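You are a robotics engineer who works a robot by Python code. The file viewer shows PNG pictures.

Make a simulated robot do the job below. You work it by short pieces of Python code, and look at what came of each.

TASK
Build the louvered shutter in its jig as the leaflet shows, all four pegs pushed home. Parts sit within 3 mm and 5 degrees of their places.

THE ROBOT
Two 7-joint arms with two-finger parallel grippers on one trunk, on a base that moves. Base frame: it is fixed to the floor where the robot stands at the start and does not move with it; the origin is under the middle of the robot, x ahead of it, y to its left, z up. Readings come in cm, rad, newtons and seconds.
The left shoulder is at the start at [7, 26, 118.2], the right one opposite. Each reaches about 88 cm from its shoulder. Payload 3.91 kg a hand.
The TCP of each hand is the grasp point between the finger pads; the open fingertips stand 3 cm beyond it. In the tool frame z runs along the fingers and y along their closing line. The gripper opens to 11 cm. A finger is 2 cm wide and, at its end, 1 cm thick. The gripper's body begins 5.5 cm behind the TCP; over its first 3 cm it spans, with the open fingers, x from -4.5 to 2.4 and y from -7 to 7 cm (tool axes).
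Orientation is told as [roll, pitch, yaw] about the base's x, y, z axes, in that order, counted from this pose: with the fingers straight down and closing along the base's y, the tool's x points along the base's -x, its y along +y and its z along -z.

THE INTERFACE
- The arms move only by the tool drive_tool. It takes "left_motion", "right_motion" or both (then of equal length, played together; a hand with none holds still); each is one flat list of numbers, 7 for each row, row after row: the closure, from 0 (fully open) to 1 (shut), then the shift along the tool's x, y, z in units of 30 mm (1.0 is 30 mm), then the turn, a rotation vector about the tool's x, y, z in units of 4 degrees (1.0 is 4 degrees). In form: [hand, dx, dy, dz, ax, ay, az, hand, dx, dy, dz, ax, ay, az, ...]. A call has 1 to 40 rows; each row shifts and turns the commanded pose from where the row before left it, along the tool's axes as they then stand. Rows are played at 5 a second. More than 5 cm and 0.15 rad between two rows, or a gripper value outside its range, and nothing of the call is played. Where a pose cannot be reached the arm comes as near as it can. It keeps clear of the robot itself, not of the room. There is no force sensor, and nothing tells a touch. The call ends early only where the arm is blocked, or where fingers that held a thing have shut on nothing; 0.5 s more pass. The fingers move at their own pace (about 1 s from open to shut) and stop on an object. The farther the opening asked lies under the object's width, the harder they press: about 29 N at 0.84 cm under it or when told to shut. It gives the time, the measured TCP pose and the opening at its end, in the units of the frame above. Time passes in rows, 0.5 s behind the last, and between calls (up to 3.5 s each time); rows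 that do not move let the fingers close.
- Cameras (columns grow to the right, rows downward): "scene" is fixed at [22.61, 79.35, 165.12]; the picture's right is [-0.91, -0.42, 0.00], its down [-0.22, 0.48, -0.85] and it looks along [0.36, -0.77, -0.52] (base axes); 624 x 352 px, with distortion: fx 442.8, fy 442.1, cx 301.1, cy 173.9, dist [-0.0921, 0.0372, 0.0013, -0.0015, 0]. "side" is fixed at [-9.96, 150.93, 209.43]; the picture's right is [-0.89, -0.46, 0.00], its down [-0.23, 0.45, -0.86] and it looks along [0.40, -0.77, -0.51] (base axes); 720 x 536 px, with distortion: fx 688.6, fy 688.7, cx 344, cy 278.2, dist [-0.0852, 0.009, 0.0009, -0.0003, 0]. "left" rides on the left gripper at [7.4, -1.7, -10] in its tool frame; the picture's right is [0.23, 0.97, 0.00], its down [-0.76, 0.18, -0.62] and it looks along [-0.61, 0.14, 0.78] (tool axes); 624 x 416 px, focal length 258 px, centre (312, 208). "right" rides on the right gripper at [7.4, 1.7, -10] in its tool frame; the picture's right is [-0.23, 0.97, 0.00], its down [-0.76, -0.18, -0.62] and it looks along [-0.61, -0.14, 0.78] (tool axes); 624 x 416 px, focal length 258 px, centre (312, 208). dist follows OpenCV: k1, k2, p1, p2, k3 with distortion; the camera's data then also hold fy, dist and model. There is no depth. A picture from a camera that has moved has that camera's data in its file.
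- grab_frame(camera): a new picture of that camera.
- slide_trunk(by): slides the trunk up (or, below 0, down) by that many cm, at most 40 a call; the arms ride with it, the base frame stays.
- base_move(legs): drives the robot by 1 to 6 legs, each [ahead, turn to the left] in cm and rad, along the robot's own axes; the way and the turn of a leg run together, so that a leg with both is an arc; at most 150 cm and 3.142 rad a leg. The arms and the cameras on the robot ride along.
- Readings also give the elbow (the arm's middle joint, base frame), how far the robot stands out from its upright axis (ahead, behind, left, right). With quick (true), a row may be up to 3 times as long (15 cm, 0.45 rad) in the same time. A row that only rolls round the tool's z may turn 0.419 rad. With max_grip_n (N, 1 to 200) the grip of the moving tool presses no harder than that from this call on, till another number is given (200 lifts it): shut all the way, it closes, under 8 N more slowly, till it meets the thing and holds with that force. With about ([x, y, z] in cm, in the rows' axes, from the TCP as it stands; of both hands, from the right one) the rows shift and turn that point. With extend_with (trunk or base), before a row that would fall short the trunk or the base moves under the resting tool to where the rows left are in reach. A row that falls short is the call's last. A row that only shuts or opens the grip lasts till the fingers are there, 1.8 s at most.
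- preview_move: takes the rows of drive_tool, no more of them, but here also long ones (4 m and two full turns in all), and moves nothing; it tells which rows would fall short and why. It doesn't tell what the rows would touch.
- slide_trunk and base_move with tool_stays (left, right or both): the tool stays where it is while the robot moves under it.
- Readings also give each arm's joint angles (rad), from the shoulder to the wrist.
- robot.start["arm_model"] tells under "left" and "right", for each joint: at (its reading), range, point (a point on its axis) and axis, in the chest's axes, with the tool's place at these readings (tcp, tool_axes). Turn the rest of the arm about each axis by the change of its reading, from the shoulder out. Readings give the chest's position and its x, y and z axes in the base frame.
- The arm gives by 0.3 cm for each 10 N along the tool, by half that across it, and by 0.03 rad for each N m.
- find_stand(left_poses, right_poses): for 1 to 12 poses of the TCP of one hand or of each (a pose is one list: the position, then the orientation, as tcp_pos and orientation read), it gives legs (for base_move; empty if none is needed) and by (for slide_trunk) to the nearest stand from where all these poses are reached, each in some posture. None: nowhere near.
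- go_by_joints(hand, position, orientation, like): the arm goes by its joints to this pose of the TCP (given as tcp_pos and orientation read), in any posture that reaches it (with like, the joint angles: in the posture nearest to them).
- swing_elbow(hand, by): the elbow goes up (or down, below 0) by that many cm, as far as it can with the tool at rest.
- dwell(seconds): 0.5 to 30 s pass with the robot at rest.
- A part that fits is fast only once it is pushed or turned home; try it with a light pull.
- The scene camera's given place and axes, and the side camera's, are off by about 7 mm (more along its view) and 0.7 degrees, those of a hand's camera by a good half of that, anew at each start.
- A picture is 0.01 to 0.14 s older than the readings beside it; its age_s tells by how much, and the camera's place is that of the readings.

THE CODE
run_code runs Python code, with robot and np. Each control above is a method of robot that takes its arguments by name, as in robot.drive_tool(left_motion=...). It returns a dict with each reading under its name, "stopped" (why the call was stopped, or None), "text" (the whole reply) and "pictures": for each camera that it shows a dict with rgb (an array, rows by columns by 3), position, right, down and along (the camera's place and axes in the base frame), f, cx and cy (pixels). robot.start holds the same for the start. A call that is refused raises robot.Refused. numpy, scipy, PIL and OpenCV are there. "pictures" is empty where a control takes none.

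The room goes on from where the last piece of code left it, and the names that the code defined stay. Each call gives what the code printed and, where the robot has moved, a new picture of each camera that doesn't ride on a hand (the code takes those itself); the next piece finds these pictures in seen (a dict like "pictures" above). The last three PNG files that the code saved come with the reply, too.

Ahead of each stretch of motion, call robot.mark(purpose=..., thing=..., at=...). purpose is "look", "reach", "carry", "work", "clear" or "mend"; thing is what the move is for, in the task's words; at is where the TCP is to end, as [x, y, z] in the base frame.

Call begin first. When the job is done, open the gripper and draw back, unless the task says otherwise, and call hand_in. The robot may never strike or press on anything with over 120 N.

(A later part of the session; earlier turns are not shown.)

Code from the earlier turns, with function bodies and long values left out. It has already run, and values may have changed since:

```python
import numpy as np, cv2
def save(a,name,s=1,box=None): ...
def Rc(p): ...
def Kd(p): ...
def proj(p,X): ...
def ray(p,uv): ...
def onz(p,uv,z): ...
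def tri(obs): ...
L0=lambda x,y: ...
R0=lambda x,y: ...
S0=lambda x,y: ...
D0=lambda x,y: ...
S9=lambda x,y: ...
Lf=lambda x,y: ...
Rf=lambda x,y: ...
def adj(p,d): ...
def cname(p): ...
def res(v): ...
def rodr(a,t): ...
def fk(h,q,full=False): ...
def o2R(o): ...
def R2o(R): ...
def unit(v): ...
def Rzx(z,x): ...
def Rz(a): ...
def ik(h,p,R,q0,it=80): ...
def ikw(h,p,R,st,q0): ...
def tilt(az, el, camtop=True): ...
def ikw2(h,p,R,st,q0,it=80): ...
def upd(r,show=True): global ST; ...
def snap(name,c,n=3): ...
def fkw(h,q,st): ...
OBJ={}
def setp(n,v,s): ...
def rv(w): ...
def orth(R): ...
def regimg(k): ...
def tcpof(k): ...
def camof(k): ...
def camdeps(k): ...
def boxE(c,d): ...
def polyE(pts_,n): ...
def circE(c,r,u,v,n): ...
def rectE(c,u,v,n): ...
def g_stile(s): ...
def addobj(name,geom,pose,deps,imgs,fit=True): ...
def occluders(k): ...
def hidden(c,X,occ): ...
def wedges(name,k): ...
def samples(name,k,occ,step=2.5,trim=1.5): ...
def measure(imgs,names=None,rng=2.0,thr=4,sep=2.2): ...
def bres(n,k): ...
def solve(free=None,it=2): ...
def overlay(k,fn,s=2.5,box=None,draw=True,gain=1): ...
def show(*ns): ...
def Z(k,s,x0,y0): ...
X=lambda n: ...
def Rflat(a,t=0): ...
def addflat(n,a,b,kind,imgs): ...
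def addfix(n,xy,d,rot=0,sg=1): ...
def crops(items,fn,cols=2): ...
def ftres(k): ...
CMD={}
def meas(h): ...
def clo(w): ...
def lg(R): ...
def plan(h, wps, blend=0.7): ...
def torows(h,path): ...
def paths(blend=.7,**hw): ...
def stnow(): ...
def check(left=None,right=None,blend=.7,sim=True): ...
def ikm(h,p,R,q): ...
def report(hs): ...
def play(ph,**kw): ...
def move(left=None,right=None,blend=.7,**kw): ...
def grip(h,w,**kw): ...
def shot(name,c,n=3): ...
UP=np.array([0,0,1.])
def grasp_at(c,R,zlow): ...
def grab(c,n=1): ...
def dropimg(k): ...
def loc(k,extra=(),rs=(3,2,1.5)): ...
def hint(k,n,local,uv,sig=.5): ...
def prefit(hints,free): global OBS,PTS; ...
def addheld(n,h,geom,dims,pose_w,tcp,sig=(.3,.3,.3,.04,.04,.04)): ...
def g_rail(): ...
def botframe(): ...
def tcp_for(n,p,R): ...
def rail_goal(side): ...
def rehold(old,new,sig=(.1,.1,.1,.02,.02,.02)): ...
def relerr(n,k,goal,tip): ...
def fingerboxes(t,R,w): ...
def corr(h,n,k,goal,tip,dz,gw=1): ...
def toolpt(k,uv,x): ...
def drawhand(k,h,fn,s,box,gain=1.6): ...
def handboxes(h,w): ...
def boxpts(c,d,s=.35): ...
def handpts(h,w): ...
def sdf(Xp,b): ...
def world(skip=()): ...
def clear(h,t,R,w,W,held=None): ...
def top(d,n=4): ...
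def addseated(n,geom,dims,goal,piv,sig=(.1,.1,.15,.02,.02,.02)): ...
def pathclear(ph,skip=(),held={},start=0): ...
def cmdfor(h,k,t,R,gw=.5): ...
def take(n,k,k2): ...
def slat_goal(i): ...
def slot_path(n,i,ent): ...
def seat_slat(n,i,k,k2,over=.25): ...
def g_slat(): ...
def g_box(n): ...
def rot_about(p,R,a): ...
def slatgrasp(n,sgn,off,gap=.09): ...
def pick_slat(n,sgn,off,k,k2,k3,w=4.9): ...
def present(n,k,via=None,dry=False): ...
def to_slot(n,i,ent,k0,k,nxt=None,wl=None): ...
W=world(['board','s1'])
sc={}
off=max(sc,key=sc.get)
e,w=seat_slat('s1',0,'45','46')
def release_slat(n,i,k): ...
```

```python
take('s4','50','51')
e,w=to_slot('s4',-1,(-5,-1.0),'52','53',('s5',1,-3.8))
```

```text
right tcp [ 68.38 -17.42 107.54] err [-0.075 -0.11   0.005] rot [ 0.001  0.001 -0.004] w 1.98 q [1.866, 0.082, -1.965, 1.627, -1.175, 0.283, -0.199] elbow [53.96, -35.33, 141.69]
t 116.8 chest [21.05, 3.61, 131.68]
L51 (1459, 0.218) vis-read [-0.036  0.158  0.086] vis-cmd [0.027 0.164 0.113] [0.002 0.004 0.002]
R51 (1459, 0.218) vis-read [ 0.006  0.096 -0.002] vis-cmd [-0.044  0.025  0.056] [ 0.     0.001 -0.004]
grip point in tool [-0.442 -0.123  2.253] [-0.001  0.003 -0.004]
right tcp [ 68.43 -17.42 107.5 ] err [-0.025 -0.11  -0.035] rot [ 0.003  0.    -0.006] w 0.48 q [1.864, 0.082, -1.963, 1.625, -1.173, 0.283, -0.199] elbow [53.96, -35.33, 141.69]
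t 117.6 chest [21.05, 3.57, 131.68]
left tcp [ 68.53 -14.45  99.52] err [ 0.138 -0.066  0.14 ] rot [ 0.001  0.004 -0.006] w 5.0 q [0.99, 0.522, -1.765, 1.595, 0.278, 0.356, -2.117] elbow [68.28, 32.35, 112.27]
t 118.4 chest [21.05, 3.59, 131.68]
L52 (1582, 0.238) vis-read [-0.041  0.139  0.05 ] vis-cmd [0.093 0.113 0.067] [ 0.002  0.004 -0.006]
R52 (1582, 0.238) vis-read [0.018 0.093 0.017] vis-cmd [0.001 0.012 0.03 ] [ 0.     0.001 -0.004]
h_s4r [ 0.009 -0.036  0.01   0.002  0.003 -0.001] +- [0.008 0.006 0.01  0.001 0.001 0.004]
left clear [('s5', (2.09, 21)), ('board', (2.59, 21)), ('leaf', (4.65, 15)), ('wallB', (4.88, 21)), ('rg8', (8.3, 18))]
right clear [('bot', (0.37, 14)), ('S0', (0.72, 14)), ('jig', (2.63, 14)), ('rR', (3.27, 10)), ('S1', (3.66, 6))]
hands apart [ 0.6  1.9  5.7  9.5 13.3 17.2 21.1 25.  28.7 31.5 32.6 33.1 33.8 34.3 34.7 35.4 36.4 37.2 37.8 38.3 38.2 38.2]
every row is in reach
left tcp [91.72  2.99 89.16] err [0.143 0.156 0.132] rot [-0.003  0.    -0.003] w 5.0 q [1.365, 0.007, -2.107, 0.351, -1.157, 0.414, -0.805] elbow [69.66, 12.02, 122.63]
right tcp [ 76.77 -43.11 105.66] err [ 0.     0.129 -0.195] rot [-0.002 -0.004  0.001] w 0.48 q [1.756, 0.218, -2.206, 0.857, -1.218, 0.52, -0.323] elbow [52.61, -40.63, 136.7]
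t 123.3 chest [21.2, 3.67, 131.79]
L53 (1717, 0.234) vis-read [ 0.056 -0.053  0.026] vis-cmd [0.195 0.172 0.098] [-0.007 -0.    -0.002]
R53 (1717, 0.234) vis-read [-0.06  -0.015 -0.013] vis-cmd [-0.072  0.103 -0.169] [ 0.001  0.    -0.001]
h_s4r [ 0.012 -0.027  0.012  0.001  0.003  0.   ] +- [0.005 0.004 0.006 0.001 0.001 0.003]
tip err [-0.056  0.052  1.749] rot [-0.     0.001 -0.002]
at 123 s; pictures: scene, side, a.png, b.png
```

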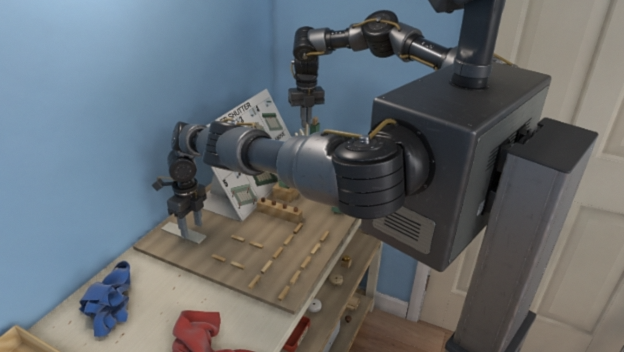

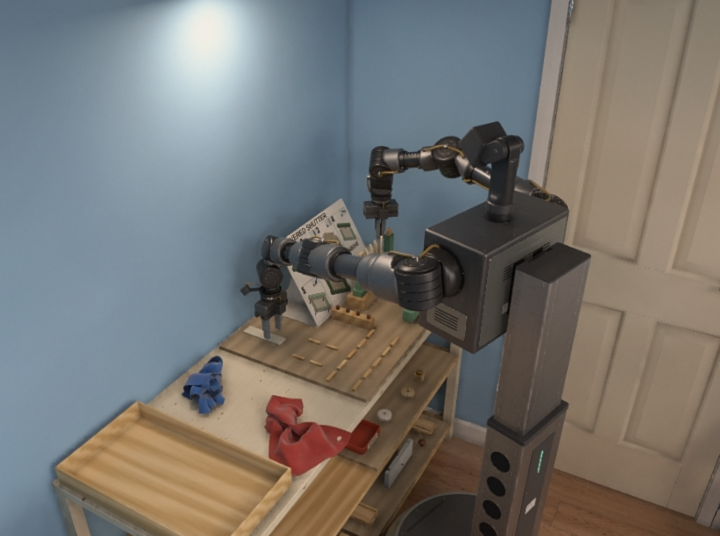

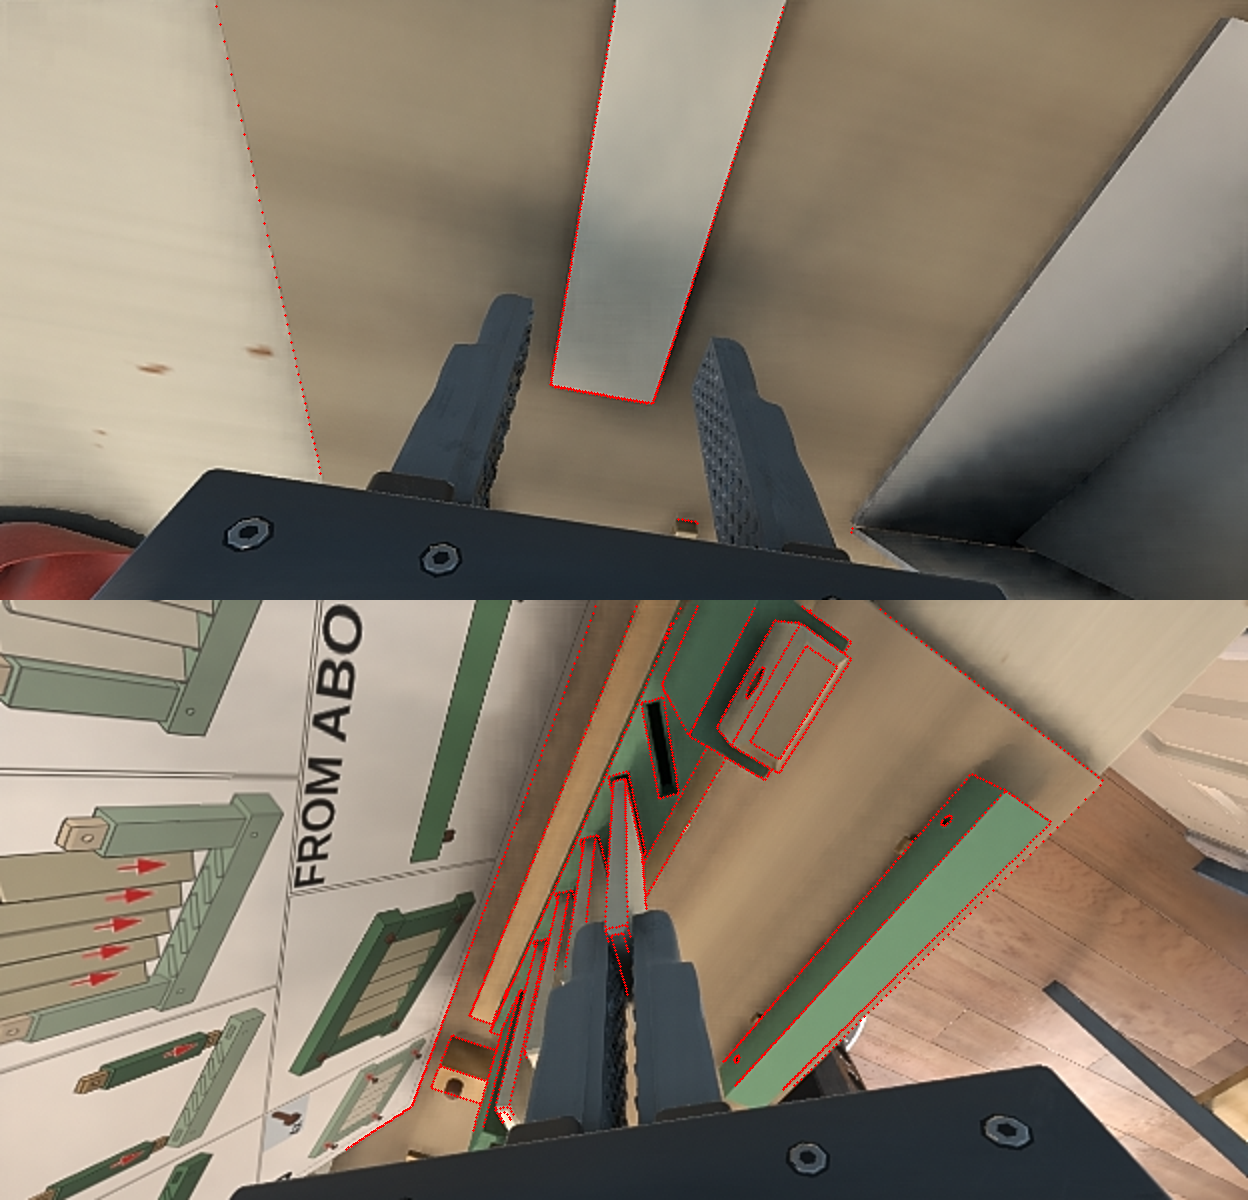

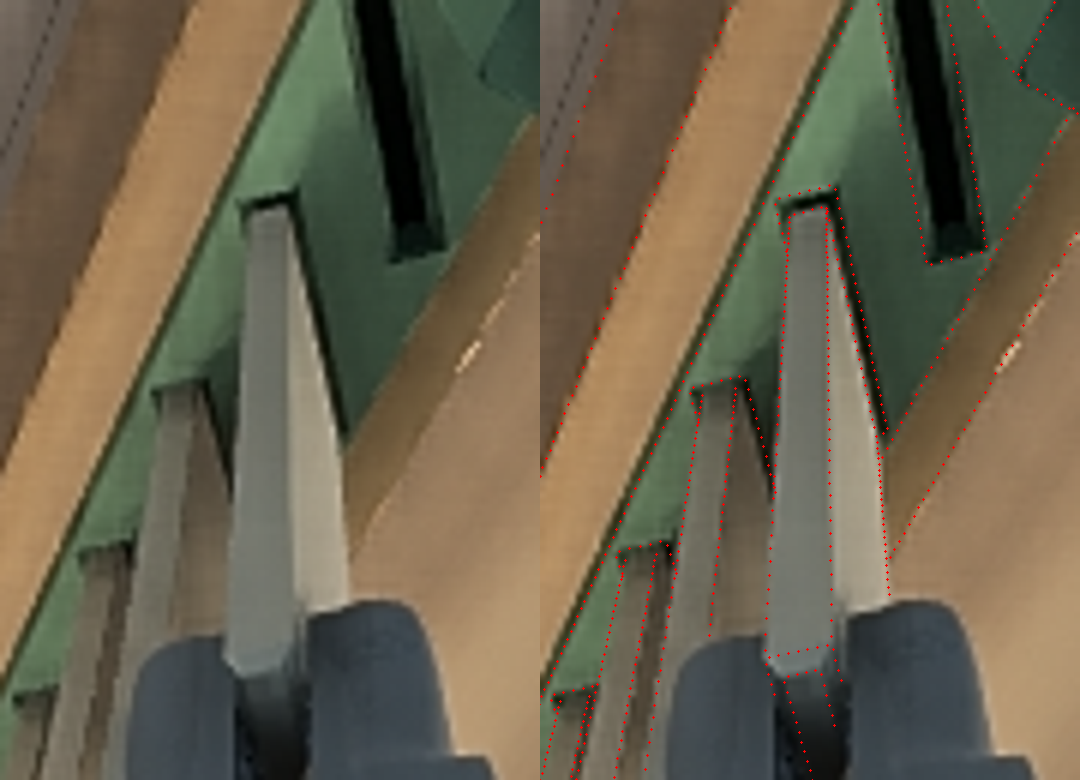

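```python
e,w=seat_slat('s4',-1,'53','54',.38)
assert abs(e[2])<.15
release_slat('s4',-1,'55')
overlay('R55','c.png',2,(0,0,624,300))
for off in(-3.8,-4.4,-5):
    tS,RS=slatgrasp('s5',1,off); tc,Rc_=cmdfor('left','L53',tS,RS)
    check(left=[(tc+UP*1.3,Rc_,4.9,1.2),(tc,Rc_,4.9,.7)])
```

```text
right tcp [ 76.67 -43.21 103.83] err [-0.147  0.084  0.104] rot [-0.001 -0.002  0.   ] w 0.48 q [1.719, 0.215, -2.21, 0.836, -1.194, 0.51, -0.325] elbow [52.74, -40.52, 135.64]
t 124.8 chest [21.15, 3.64, 131.79]
R54 (1024, 0.253) vis-read [ 0.07  -0.033 -0.038] vis-cmd [-0.097  0.028  0.092] [ 0.003 -0.    -0.001]
h_s4s [ 0.    -0.003  0.01   0.    -0.    -0.001] +- [0.003 0.006 0.029 0.001 0.001 0.003]
tip err [-0.017 -0.042 -0.128] rot [ 0.002  0.    -0.001]
right tcp [ 76.67 -43.23 103.8 ] err [-0.147  0.064 -0.126] rot [-0.001 -0.002  0.   ] w 1.29 q [1.719, 0.215, -2.21, 0.836, -1.194, 0.51, -0.323] elbow [52.74, -40.52, 135.64]
t 125.7 chest [21.17, 3.62, 131.78]
R55 (1020, 0.28) vis-read [ 0.068 -0.031 -0.033] vis-cmd [-0.099  0.011 -0.133] [ 0.003 -0.    -0.001]
p_S-1 [ 0.003 -0.005 -0.097 -0.003 -0.009  0.011] +- [0.011 0.014 0.041 0.002 0.001 0.003]
7 rows; every row is in reach
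left 5 [91.4  2.7 86.5] [ 1.34 -0.02 -2.31  0.39 -1.01  0.54 -0.64] e0.000 m0.26 elbow [ 70.  12. 121.] wrist [ 88.   0. 112.]
left 6 [91.4  2.7 86.4] [ 1.34 -0.01 -2.31  0.4  -1.    0.54 -0.63] e0.000 m0.25 elbow [ 70.  12. 121.] wrist [ 88.   0. 112.]
7 rows; every row is in reach
left 5 [90.8  2.7 86.5] [ 1.33  0.01 -2.16  0.4  -1.09  0.41 -0.73] e0.000 m0.37 elbow [ 70.  12. 121.] wrist [ 88.   1. 113.]
left 6 [90.8  2.7 86.4] [ 1.33  0.01 -2.16  0.41 -1.08  0.42 -0.72] e0.000 m0.37 elbow [ 70.  12. 121.] wrist [ 88.   1. 112.]
7 rows; every row is in reach
left 5 [90.2  2.7 86.5] [ 1.33  0.05 -2.03  0.46 -1.13  0.29 -0.76] e0.000 m0.33 elbow [ 70.  13. 121.] wrist [ 88.   1. 113.]
left 6 [90.2  2.7 86.4] [ 1.33  0.05 -2.03  0.46 -1.13  0.29 -0.76] e0.000 m0.33 elbow [ 70.  13. 121.] wrist [ 88.   1. 113.]
at 126 s; pictures: scene, side, c.png
```

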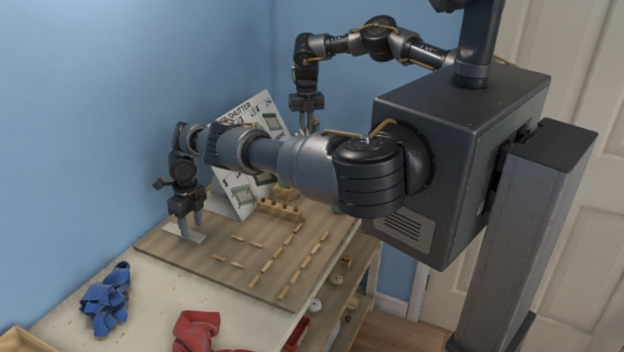

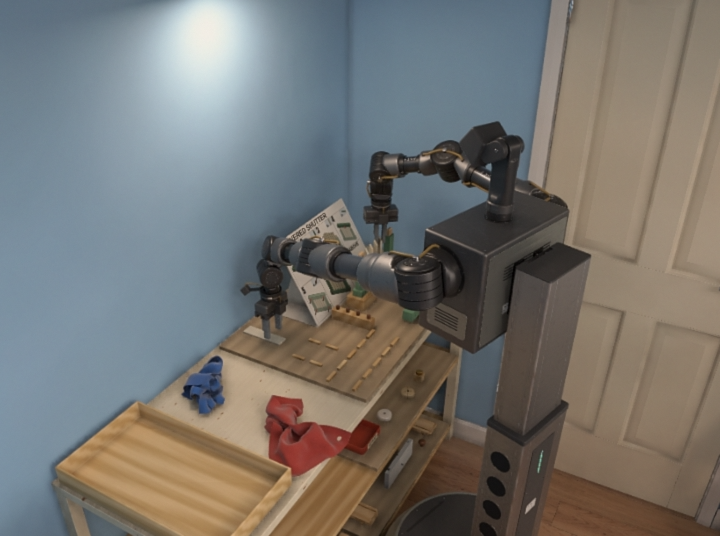

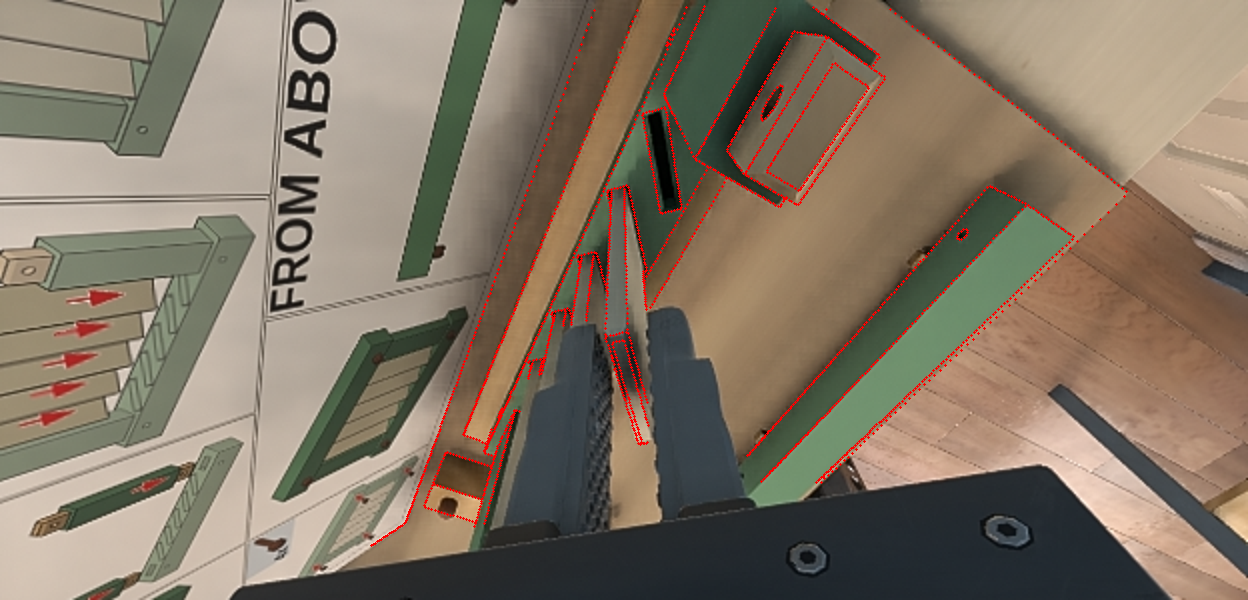

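```python
pick_slat('s5',1,-4.2,'53','56','57')
via=lambda p,R,w,tH:[(np.array([78,2,95.]),R@rv(w*.3),None)]
present('s5','58',via)
```

```text
left clear [('s5', (0.55, 5)), ('wallB', (4.75, 0)), ('leaf', (7.28, 3)), ('rg8', (8.58, 3)), ('rg7', (8.61, 3))]
hands apart [38.4 38.3 38.1 38.1 38.1 38.1]
left tcp [91.05  2.64 86.57] err [ 0.068 -0.042  0.14 ] rot [-0.001  0.001 -0.005] w 4.96 q [1.319, -0.033, -2.239, 0.312, -1.073, 0.51, -0.733] elbow [69.1, 10.66, 120.36]
t 127.1 chest [21.01, 3.57, 131.79]
L56 (302, 0.124) vis-read [0.079 0.05  0.085] vis-cmd [0.102 0.051 0.131] [-0.001  0.002 -0.004]
slat in tool [ 4.292 -0.13   2.825]
left tcp [91.04  2.59 86.56] err [ 0.058 -0.092  0.13 ] rot [-0.003 -0.001  0.003] w 3.71 q [1.318, -0.031, -2.229, 0.311, -1.077, 0.503, -0.731] elbow [69.09, 10.95, 120.49]
t 128.2 chest [20.99, 3.57, 131.78]
L57 (246, 0.117) vis-read [-0.023 -0.     0.071] vis-cmd [ 0.069 -0.     0.128] [-0.005  0.001  0.004]
h_s5h [ 0.028 -0.064 -0.008  0.005 -0.    -0.013] +- [0.047 0.005 0.023 0.008 0.008 0.002]
left clear [('board', (2.65, 2)), ('peg1', (3.54, 20)), ('peg2', (3.84, 19)), ('hold', (4.25, 19)), ('wallB', (4.36, 2))]
right clear [('S0', (0.21, 9)), ('S-1', (0.32, 9)), ('rR', (3.26, 8)), ('S1', (3.47, 8)), ('rL', (5.34, 16))]
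hands apart [37.9 37.9 37.9 37.5 37.6 37.6 37.5 37.5 36.6 34.6 32.9 31.4 29.6 26.9 23.  18.8 14.7 10.7  6.9  3.3  1.9  2.1  2. ]
23 every row is in reach
left tcp [ 68.49 -14.42  94.69] err [ 0.069 -0.001  0.055] rot [-0.003  0.003 -0.001] w 3.67 q [0.899, 0.466, -1.745, 1.433, 0.291, 0.482, -2.175] elbow [66.14, 30.73, 109.49]
right tcp [ 68.2  -16.86 110.81] err [-0.095  0.192  0.11 ] rot [-0.004 -0.    -0.003] w 2.98 q [1.915, 0.073, -1.918, 1.63, -1.236, 0.321, -0.169] elbow [53.64, -34.74, 143.51]
t 133.1 chest [20.85, 3.58, 131.63]
L58 (1813, 0.222) vis-read [0.018 0.129 0.068] vis-cmd [0.056 0.229 0.037] [-0.004  0.004 -0.004]
R58 (1813, 0.222) vis-read [ 0.103 -0.002 -0.011] vis-cmd [0.028 0.218 0.162] [-0.007 -0.003 -0.004]
h_s5p [ 0.024  0.025  0.092  0.008 -0.006  0.001] +- [0.015 0.005 0.01  0.004 0.001 0.002]
at 133 s; pictures: scene, side, b.png, a.png
```

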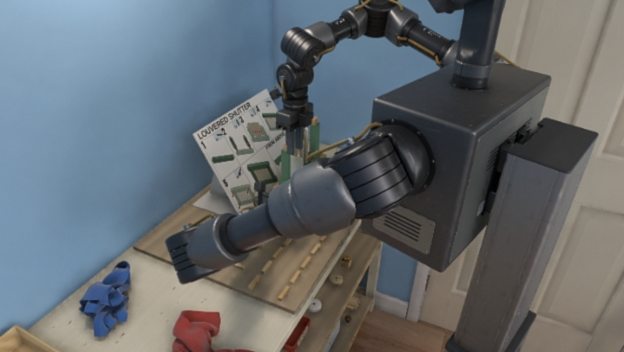

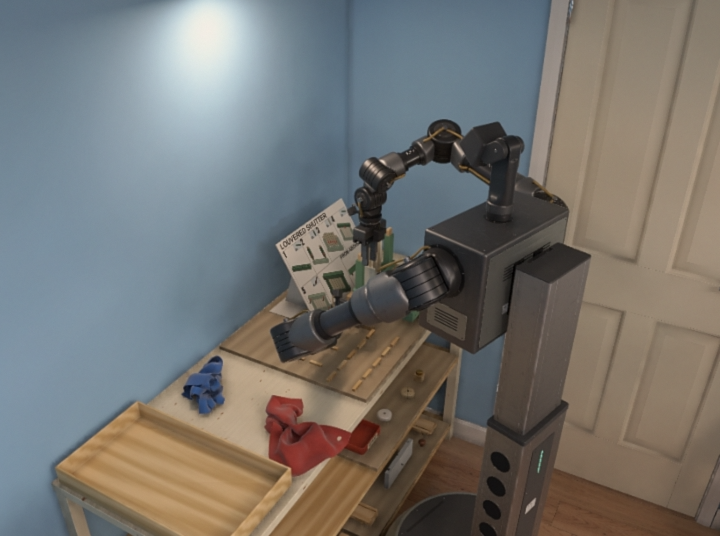

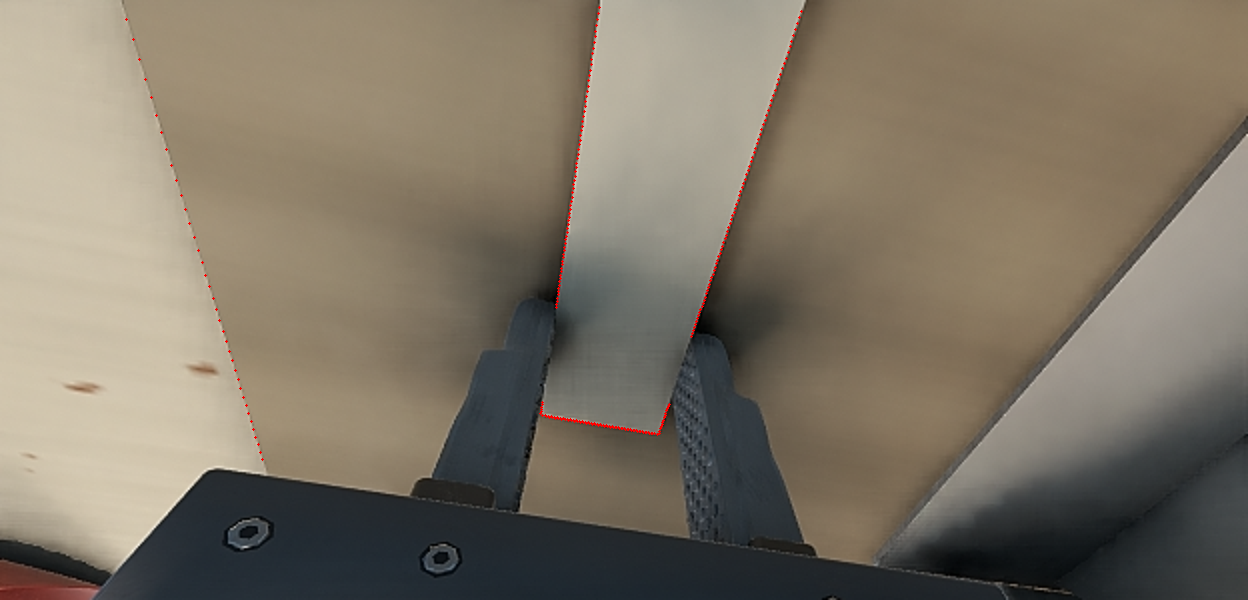

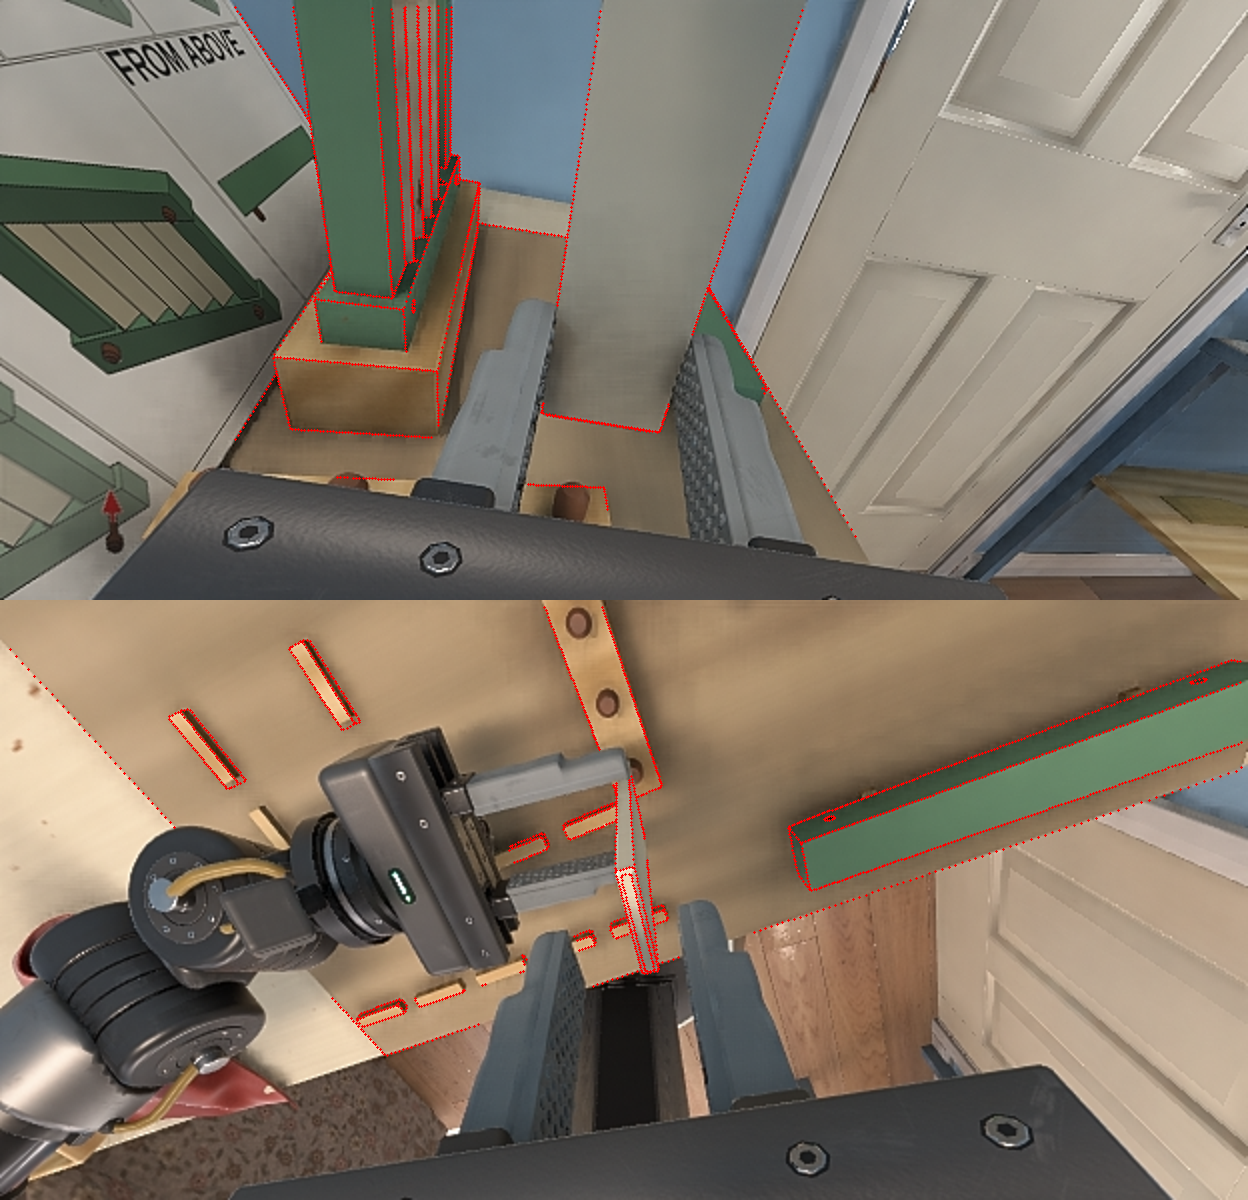

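```python
take('s5','58','59')
pl,Rl_=CMD['left']
for tp,az,el in(((57,-8,106),-62,15),((58,-4,106),-66,14)):
    wlp=[(pl-Rl_[:,2]*2.5+UP*.5,Rl_,5.0,2),(np.array(tp,float),tilt(az,el),11,2.5)]; check(left=wlp)
tI,wr=slot_path('s5',-2,(-5,4.6)); pathclear(paths(right=wr),held={'right':'s5r'})
```

```text
right tcp [ 68.36 -17.26 107.32] err [ 0.04   0.079 -0.02 ] rot [-0.004 -0.    -0.002] w 2.19 q [1.866, 0.072, -1.969, 1.627, -1.178, 0.278, -0.176] elbow [53.97, -35.12, 141.55]
t 134.4 chest [21.08, 3.69, 131.62]
L59 (1778, 0.233) vis-read [0.032 0.119 0.063] vis-cmd [0.103 0.227 0.024] [-0.001  0.005 -0.003]
R59 (1778, 0.233) vis-read [0.025 0.029 0.022] vis-cmd [0.05  0.164 0.032] [-0.003  0.    -0.004]
grip point in tool [-0.363 -0.03   2.07 ] [ 0.002  0.    -0.003]
right tcp [ 68.32 -17.29 107.33] err [-0.     0.049 -0.01 ] rot [-0.001  0.001 -0.003] w 0.51 q [1.866, 0.073, -1.969, 1.628, -1.178, 0.278, -0.176] elbow [54.11, -35.2, 141.48]
t 135.3 chest [21.1, 3.68, 131.62]
left tcp [ 68.53 -14.44  94.78] err [ 0.109 -0.021  0.145] rot [ 0.002 -0.001  0.001] w 5.0 q [0.904, 0.471, -1.749, 1.445, 0.288, 0.468, -2.178] elbow [66.52, 31.1, 109.33]
t 136.1 chest [21.1, 3.68, 131.62]
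11 rows; every row is in reach
left 5 [ 63.2 -10.1 100.3] [ 0.83  0.66 -1.71  2.03  0.36 -0.21 -2.34] e0.000 m0.48 elbow [ 65.  38. 110.] wrist [ 61.  16. 102.]
left 10 [ 57.  -8. 106.] [ 0.23  0.41 -1.22  2.45  0.57 -0.92 -3.  ] e0.118 m0.00 elbow [49. 35. 97.] wrist [ 46.  14. 106.]
12 rows; every row is in reach
left 5 [64.5 -8.8 99.5] [ 0.86  0.7  -1.73  1.96  0.32 -0.04 -2.29] e0.000 m0.55 elbow [ 65.  39. 111.] wrist [ 63.  18. 102.]
left 11 [ 58.  -4. 106.] [ 0.49  0.67 -1.51  2.5   0.62 -0.78 -2.86] e0.000 m0.02 elbow [ 57.  41. 104.] wrist [ 49.  19. 107.]
right clear [('bot', (0.37, 15)), ('rR', (0.52, 14)), ('S-1', (0.71, 15)), ('jig', (2.63, 15)), ('S0', (2.89, 8))]
hands apart [ 0.6  0.9  2.9  5.8  8.6 11.3 14.2 17.  19.9 22.1 23.7 25.1 26.2 26.8 26.8 26.8]
at 136 s; pictures: scene, side
```

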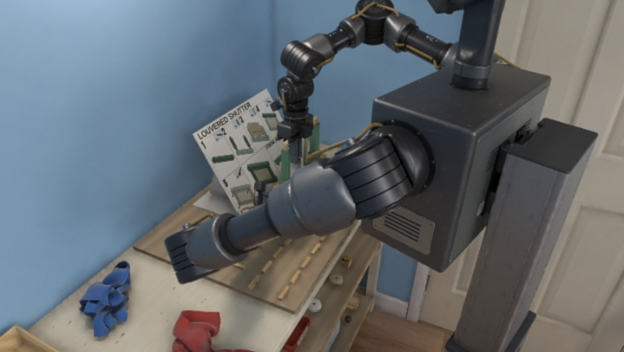

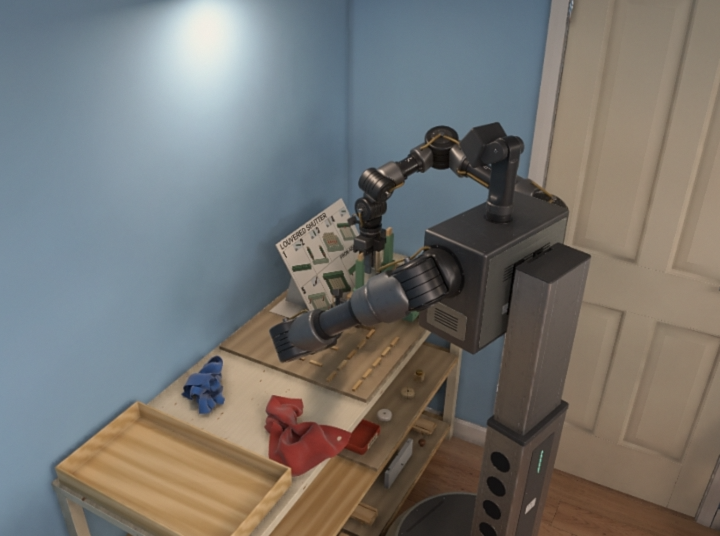

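```python
wlp=[(pl-Rl_[:,2]*2.5+UP*.5,Rl_,5.0,2),(np.array([57.5,-5.5,102.5]),tilt(-77,2),11,2.5)]; check(left=wlp)
e,w=to_slot('s5',-2,(-5,4.8),'60','61',None,wlp)
```

```text
11 rows; every row is in reach
left 5 [63.5 -8.9 98.6] [ 0.81  0.67 -1.73  1.89  0.37  0.1  -2.33] e0.000 m0.62 elbow [ 64.  39. 110.] wrist [ 63.  18. 100.]
left 10 [ 57.5  -5.5 102.5] [ 0.59  0.73 -1.68  2.25  0.55 -0.25 -2.65] e0.000 m0.26 elbow [ 59.  42. 106.] wrist [ 52.  21. 102.]
L60 (1762, 0.219) vis-read [ 0.042  0.158 -0.013] vis-cmd [0.096 0.237 0.064] [ 0.002  0.001 -0.002]
R60 (1762, 0.219) vis-read [0.042 0.03  0.029] vis-cmd [0.046 0.135 0.033] [-0.004  0.001 -0.004]
h_s5r [ 0.093 -0.035 -0.011  0.003  0.002 -0.001] +- [0.009 0.006 0.015 0.001 0.001 0.004]
left clear [('peg2', (5.63, 0)), ('peg1', (5.8, 0)), ('rg1', (5.92, 0)), ('rg2', (6.09, 0)), ('rg5', (6.17, 1))]
right clear [('bot', (0.37, 15)), ('rR', (0.52, 14)), ('S-1', (0.7, 15)), ('jig', (2.63, 15)), ('S0', (2.87, 8))]
hands apart [ 0.5  1.7  5.   9.  12.7 16.9 21.2 25.1 29.2 32.  33.8 35.4 36.6 37.1 37.1 37.1]
every row is in reach
left tcp [ 57.57  -5.41 102.5 ] err [0.07 0.09 0.  ] rot [-0.001 -0.001  0.001] w 10.93 q [0.651, 0.73, -1.756, 2.248, 0.6, -0.248, -2.642] elbow [60.14, 41.79, 107.41]
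right tcp [ 76.56 -46.41 105.5 ] err [-0.012 -0.017 -0.152] rot [ 0.005 -0.003  0.003] w 0.51 q [1.738, 0.218, -2.267, 0.742, -1.216, 0.593, -0.426] elbow [52.77, -40.75, 136.2]
t 139.6 chest [21.06, 3.68, 131.7]
L61 (2286, 0.268) vis-read [0.008 0.057 0.136] vis-cmd [0.074 0.204 0.033] [-0.001 -0.001 -0.005]
R61 (2286, 0.268) vis-read [ 0.014  0.001 -0.025] vis-cmd [-0.049 -0.015 -0.068] [0.006 0.    0.003]
h_s5r [ 0.095 -0.03  -0.01   0.003  0.003 -0.   ] +- [0.004 0.004 0.009 0.001 0.001 0.003]
tip err [-0.031  0.018  1.854] rot [0.005 0.001 0.002]
at 140 s; pictures: scene, side, a.png, b.png
```

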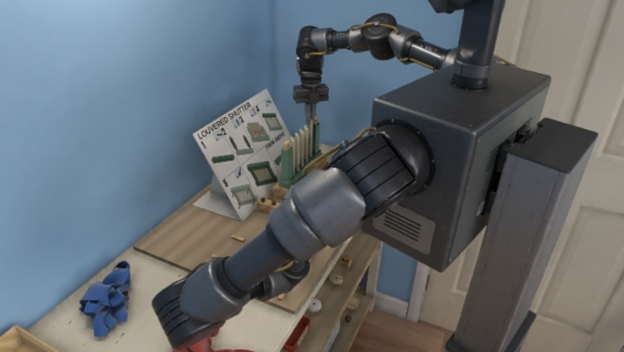

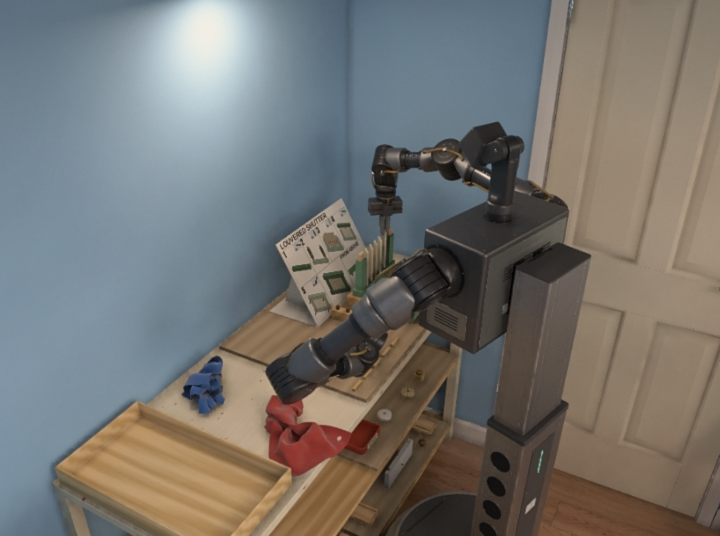

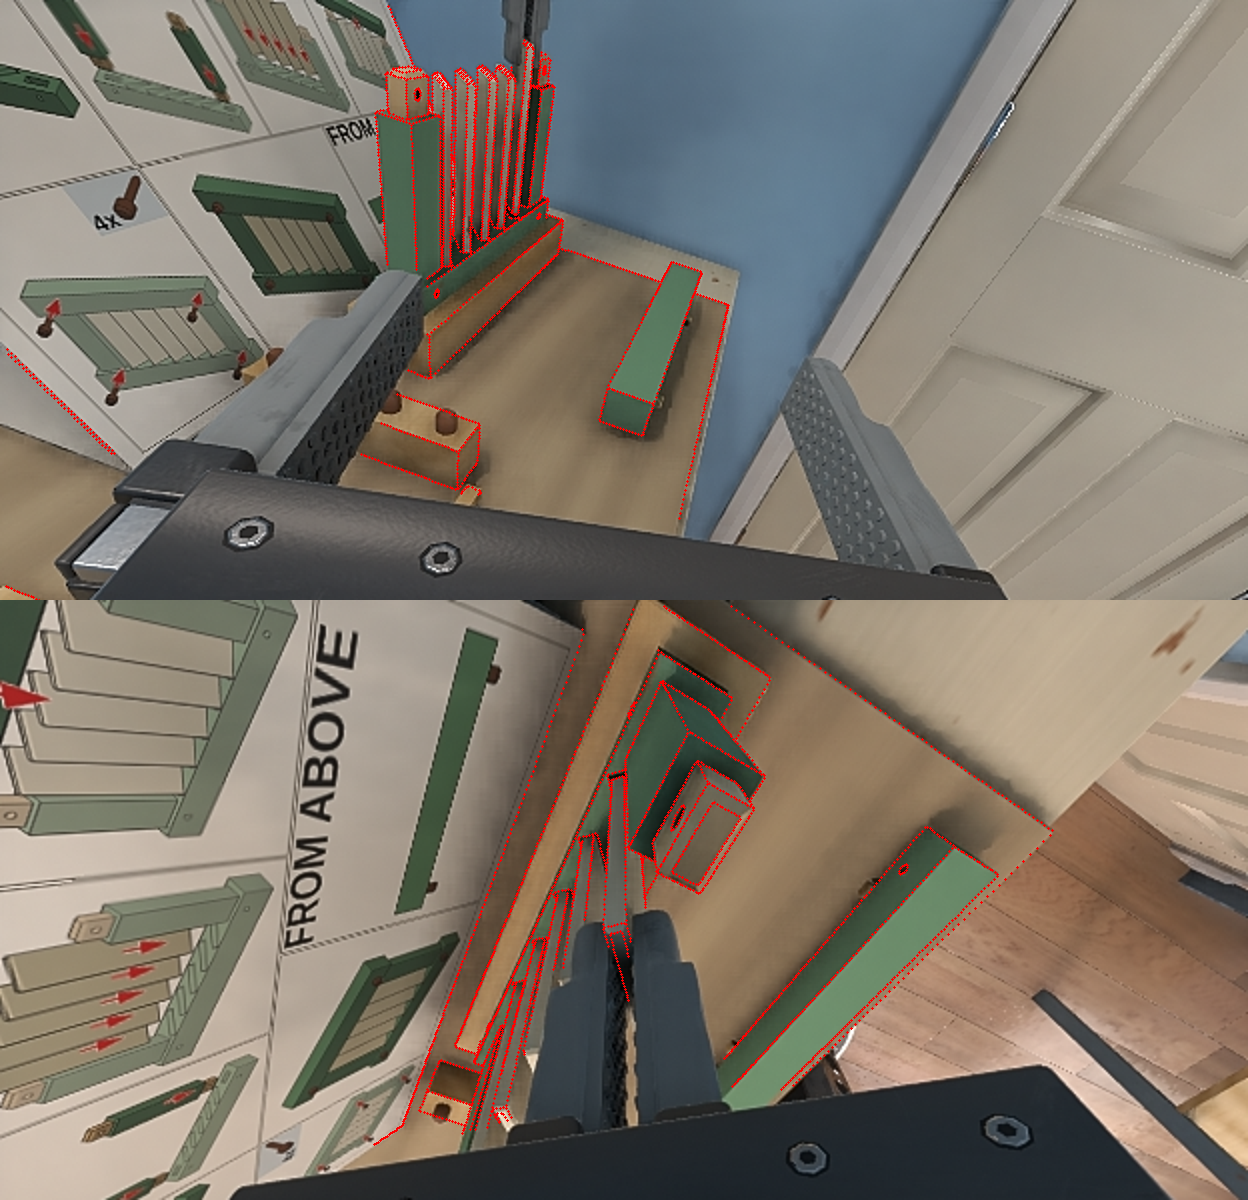

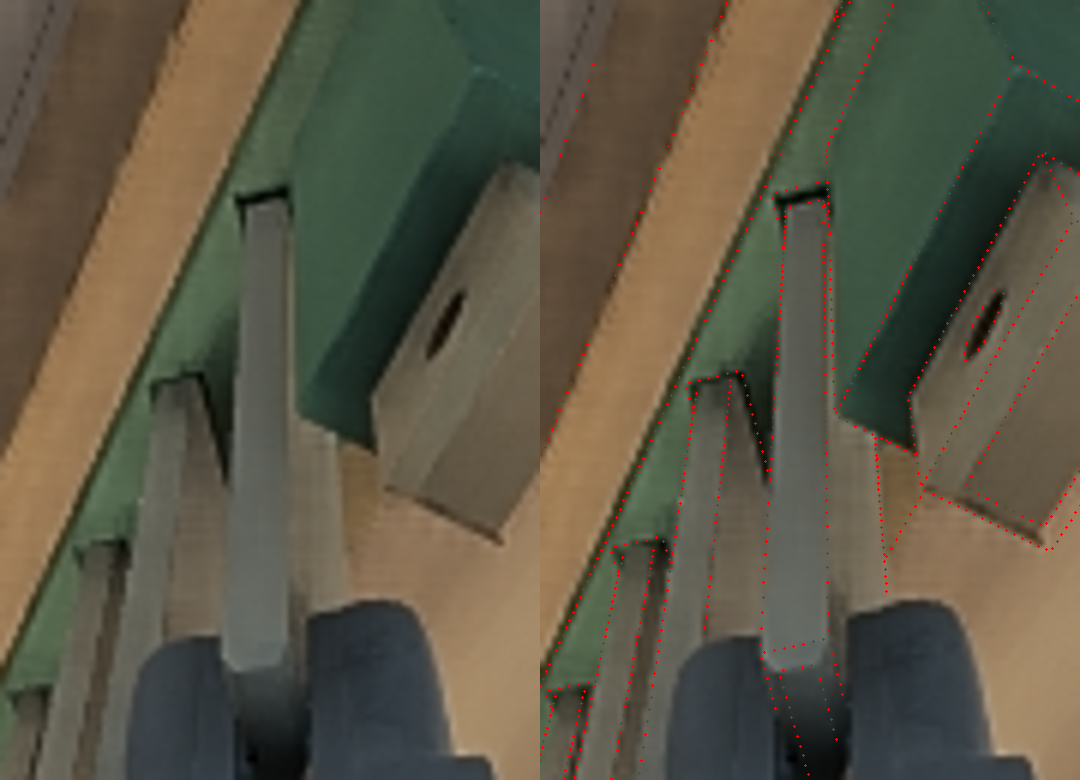

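```python
tI,RI=tcp_for('s5r',*slat_goal(-2)); d=clear('right',tI-UP*.1,RI,1.3,world()); print(top(d)); assert min(d.values())>.05
e,w=seat_slat('s5',-2,'61','62',.35)
assert abs(e[2])<.18
release_slat('s5',-2,'63')
shot('L63','left'); loc('L63')
overlay('R63','c.png',2,(0,0,624,300)); overlay('L63','a.png',8,(170,0,310,170),False,1.2)
```

```text
[('S-1', 0.15), ('rR', 0.19), ('S0', 3.04), ('S1', 6.33)]
right tcp [ 76.54 -46.27 103.63] err [-0.055  0.1    0.181] rot [-0.004  0.002  0.003] w 0.51 q [1.703, 0.209, -2.267, 0.728, -1.196, 0.571, -0.414] elbow [52.95, -40.67, 134.62]
t 141.5 chest [21.01, 3.72, 131.68]
R62 (1000, 0.314) vis-read [ 0.144 -0.085 -0.069] vis-cmd [0.058 0.094 0.135] [-0.     0.008  0.003]
h_s5s [ 0.     0.024 -0.046 -0.004 -0.    -0.001] +- [0.003 0.007 0.027 0.002 0.001 0.003]
tip err [-0.06  -0.021 -0.1  ] rot [-0.006  0.012  0.002]
right tcp [ 76.56 -46.31 103.66] err [-0.035  0.06   0.011] rot [0.002 0.001 0.004] w 1.3 q [1.703, 0.208, -2.269, 0.723, -1.197, 0.579, -0.419] elbow [53.01, -40.59, 134.97]
t 142.5 chest [21.05, 3.66, 131.7]
R63 (953, 0.349) vis-read [ 0.132 -0.081 -0.039] vis-cmd [ 0.06   0.081 -0.032] [0.004 0.008 0.004]
p_S-2 [0.051 0.03  0.016 0.019 0.006 0.013] +- [0.011 0.014 0.045 0.002 0.001 0.004]
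L63 (873, 0.237) vis-read [0.02  0.039 0.1  ] vis-cmd [0.066 0.186 0.011] [-0.002 -0.001 -0.004]
at 142 s; pictures: scene, side, c.png, a.png
```

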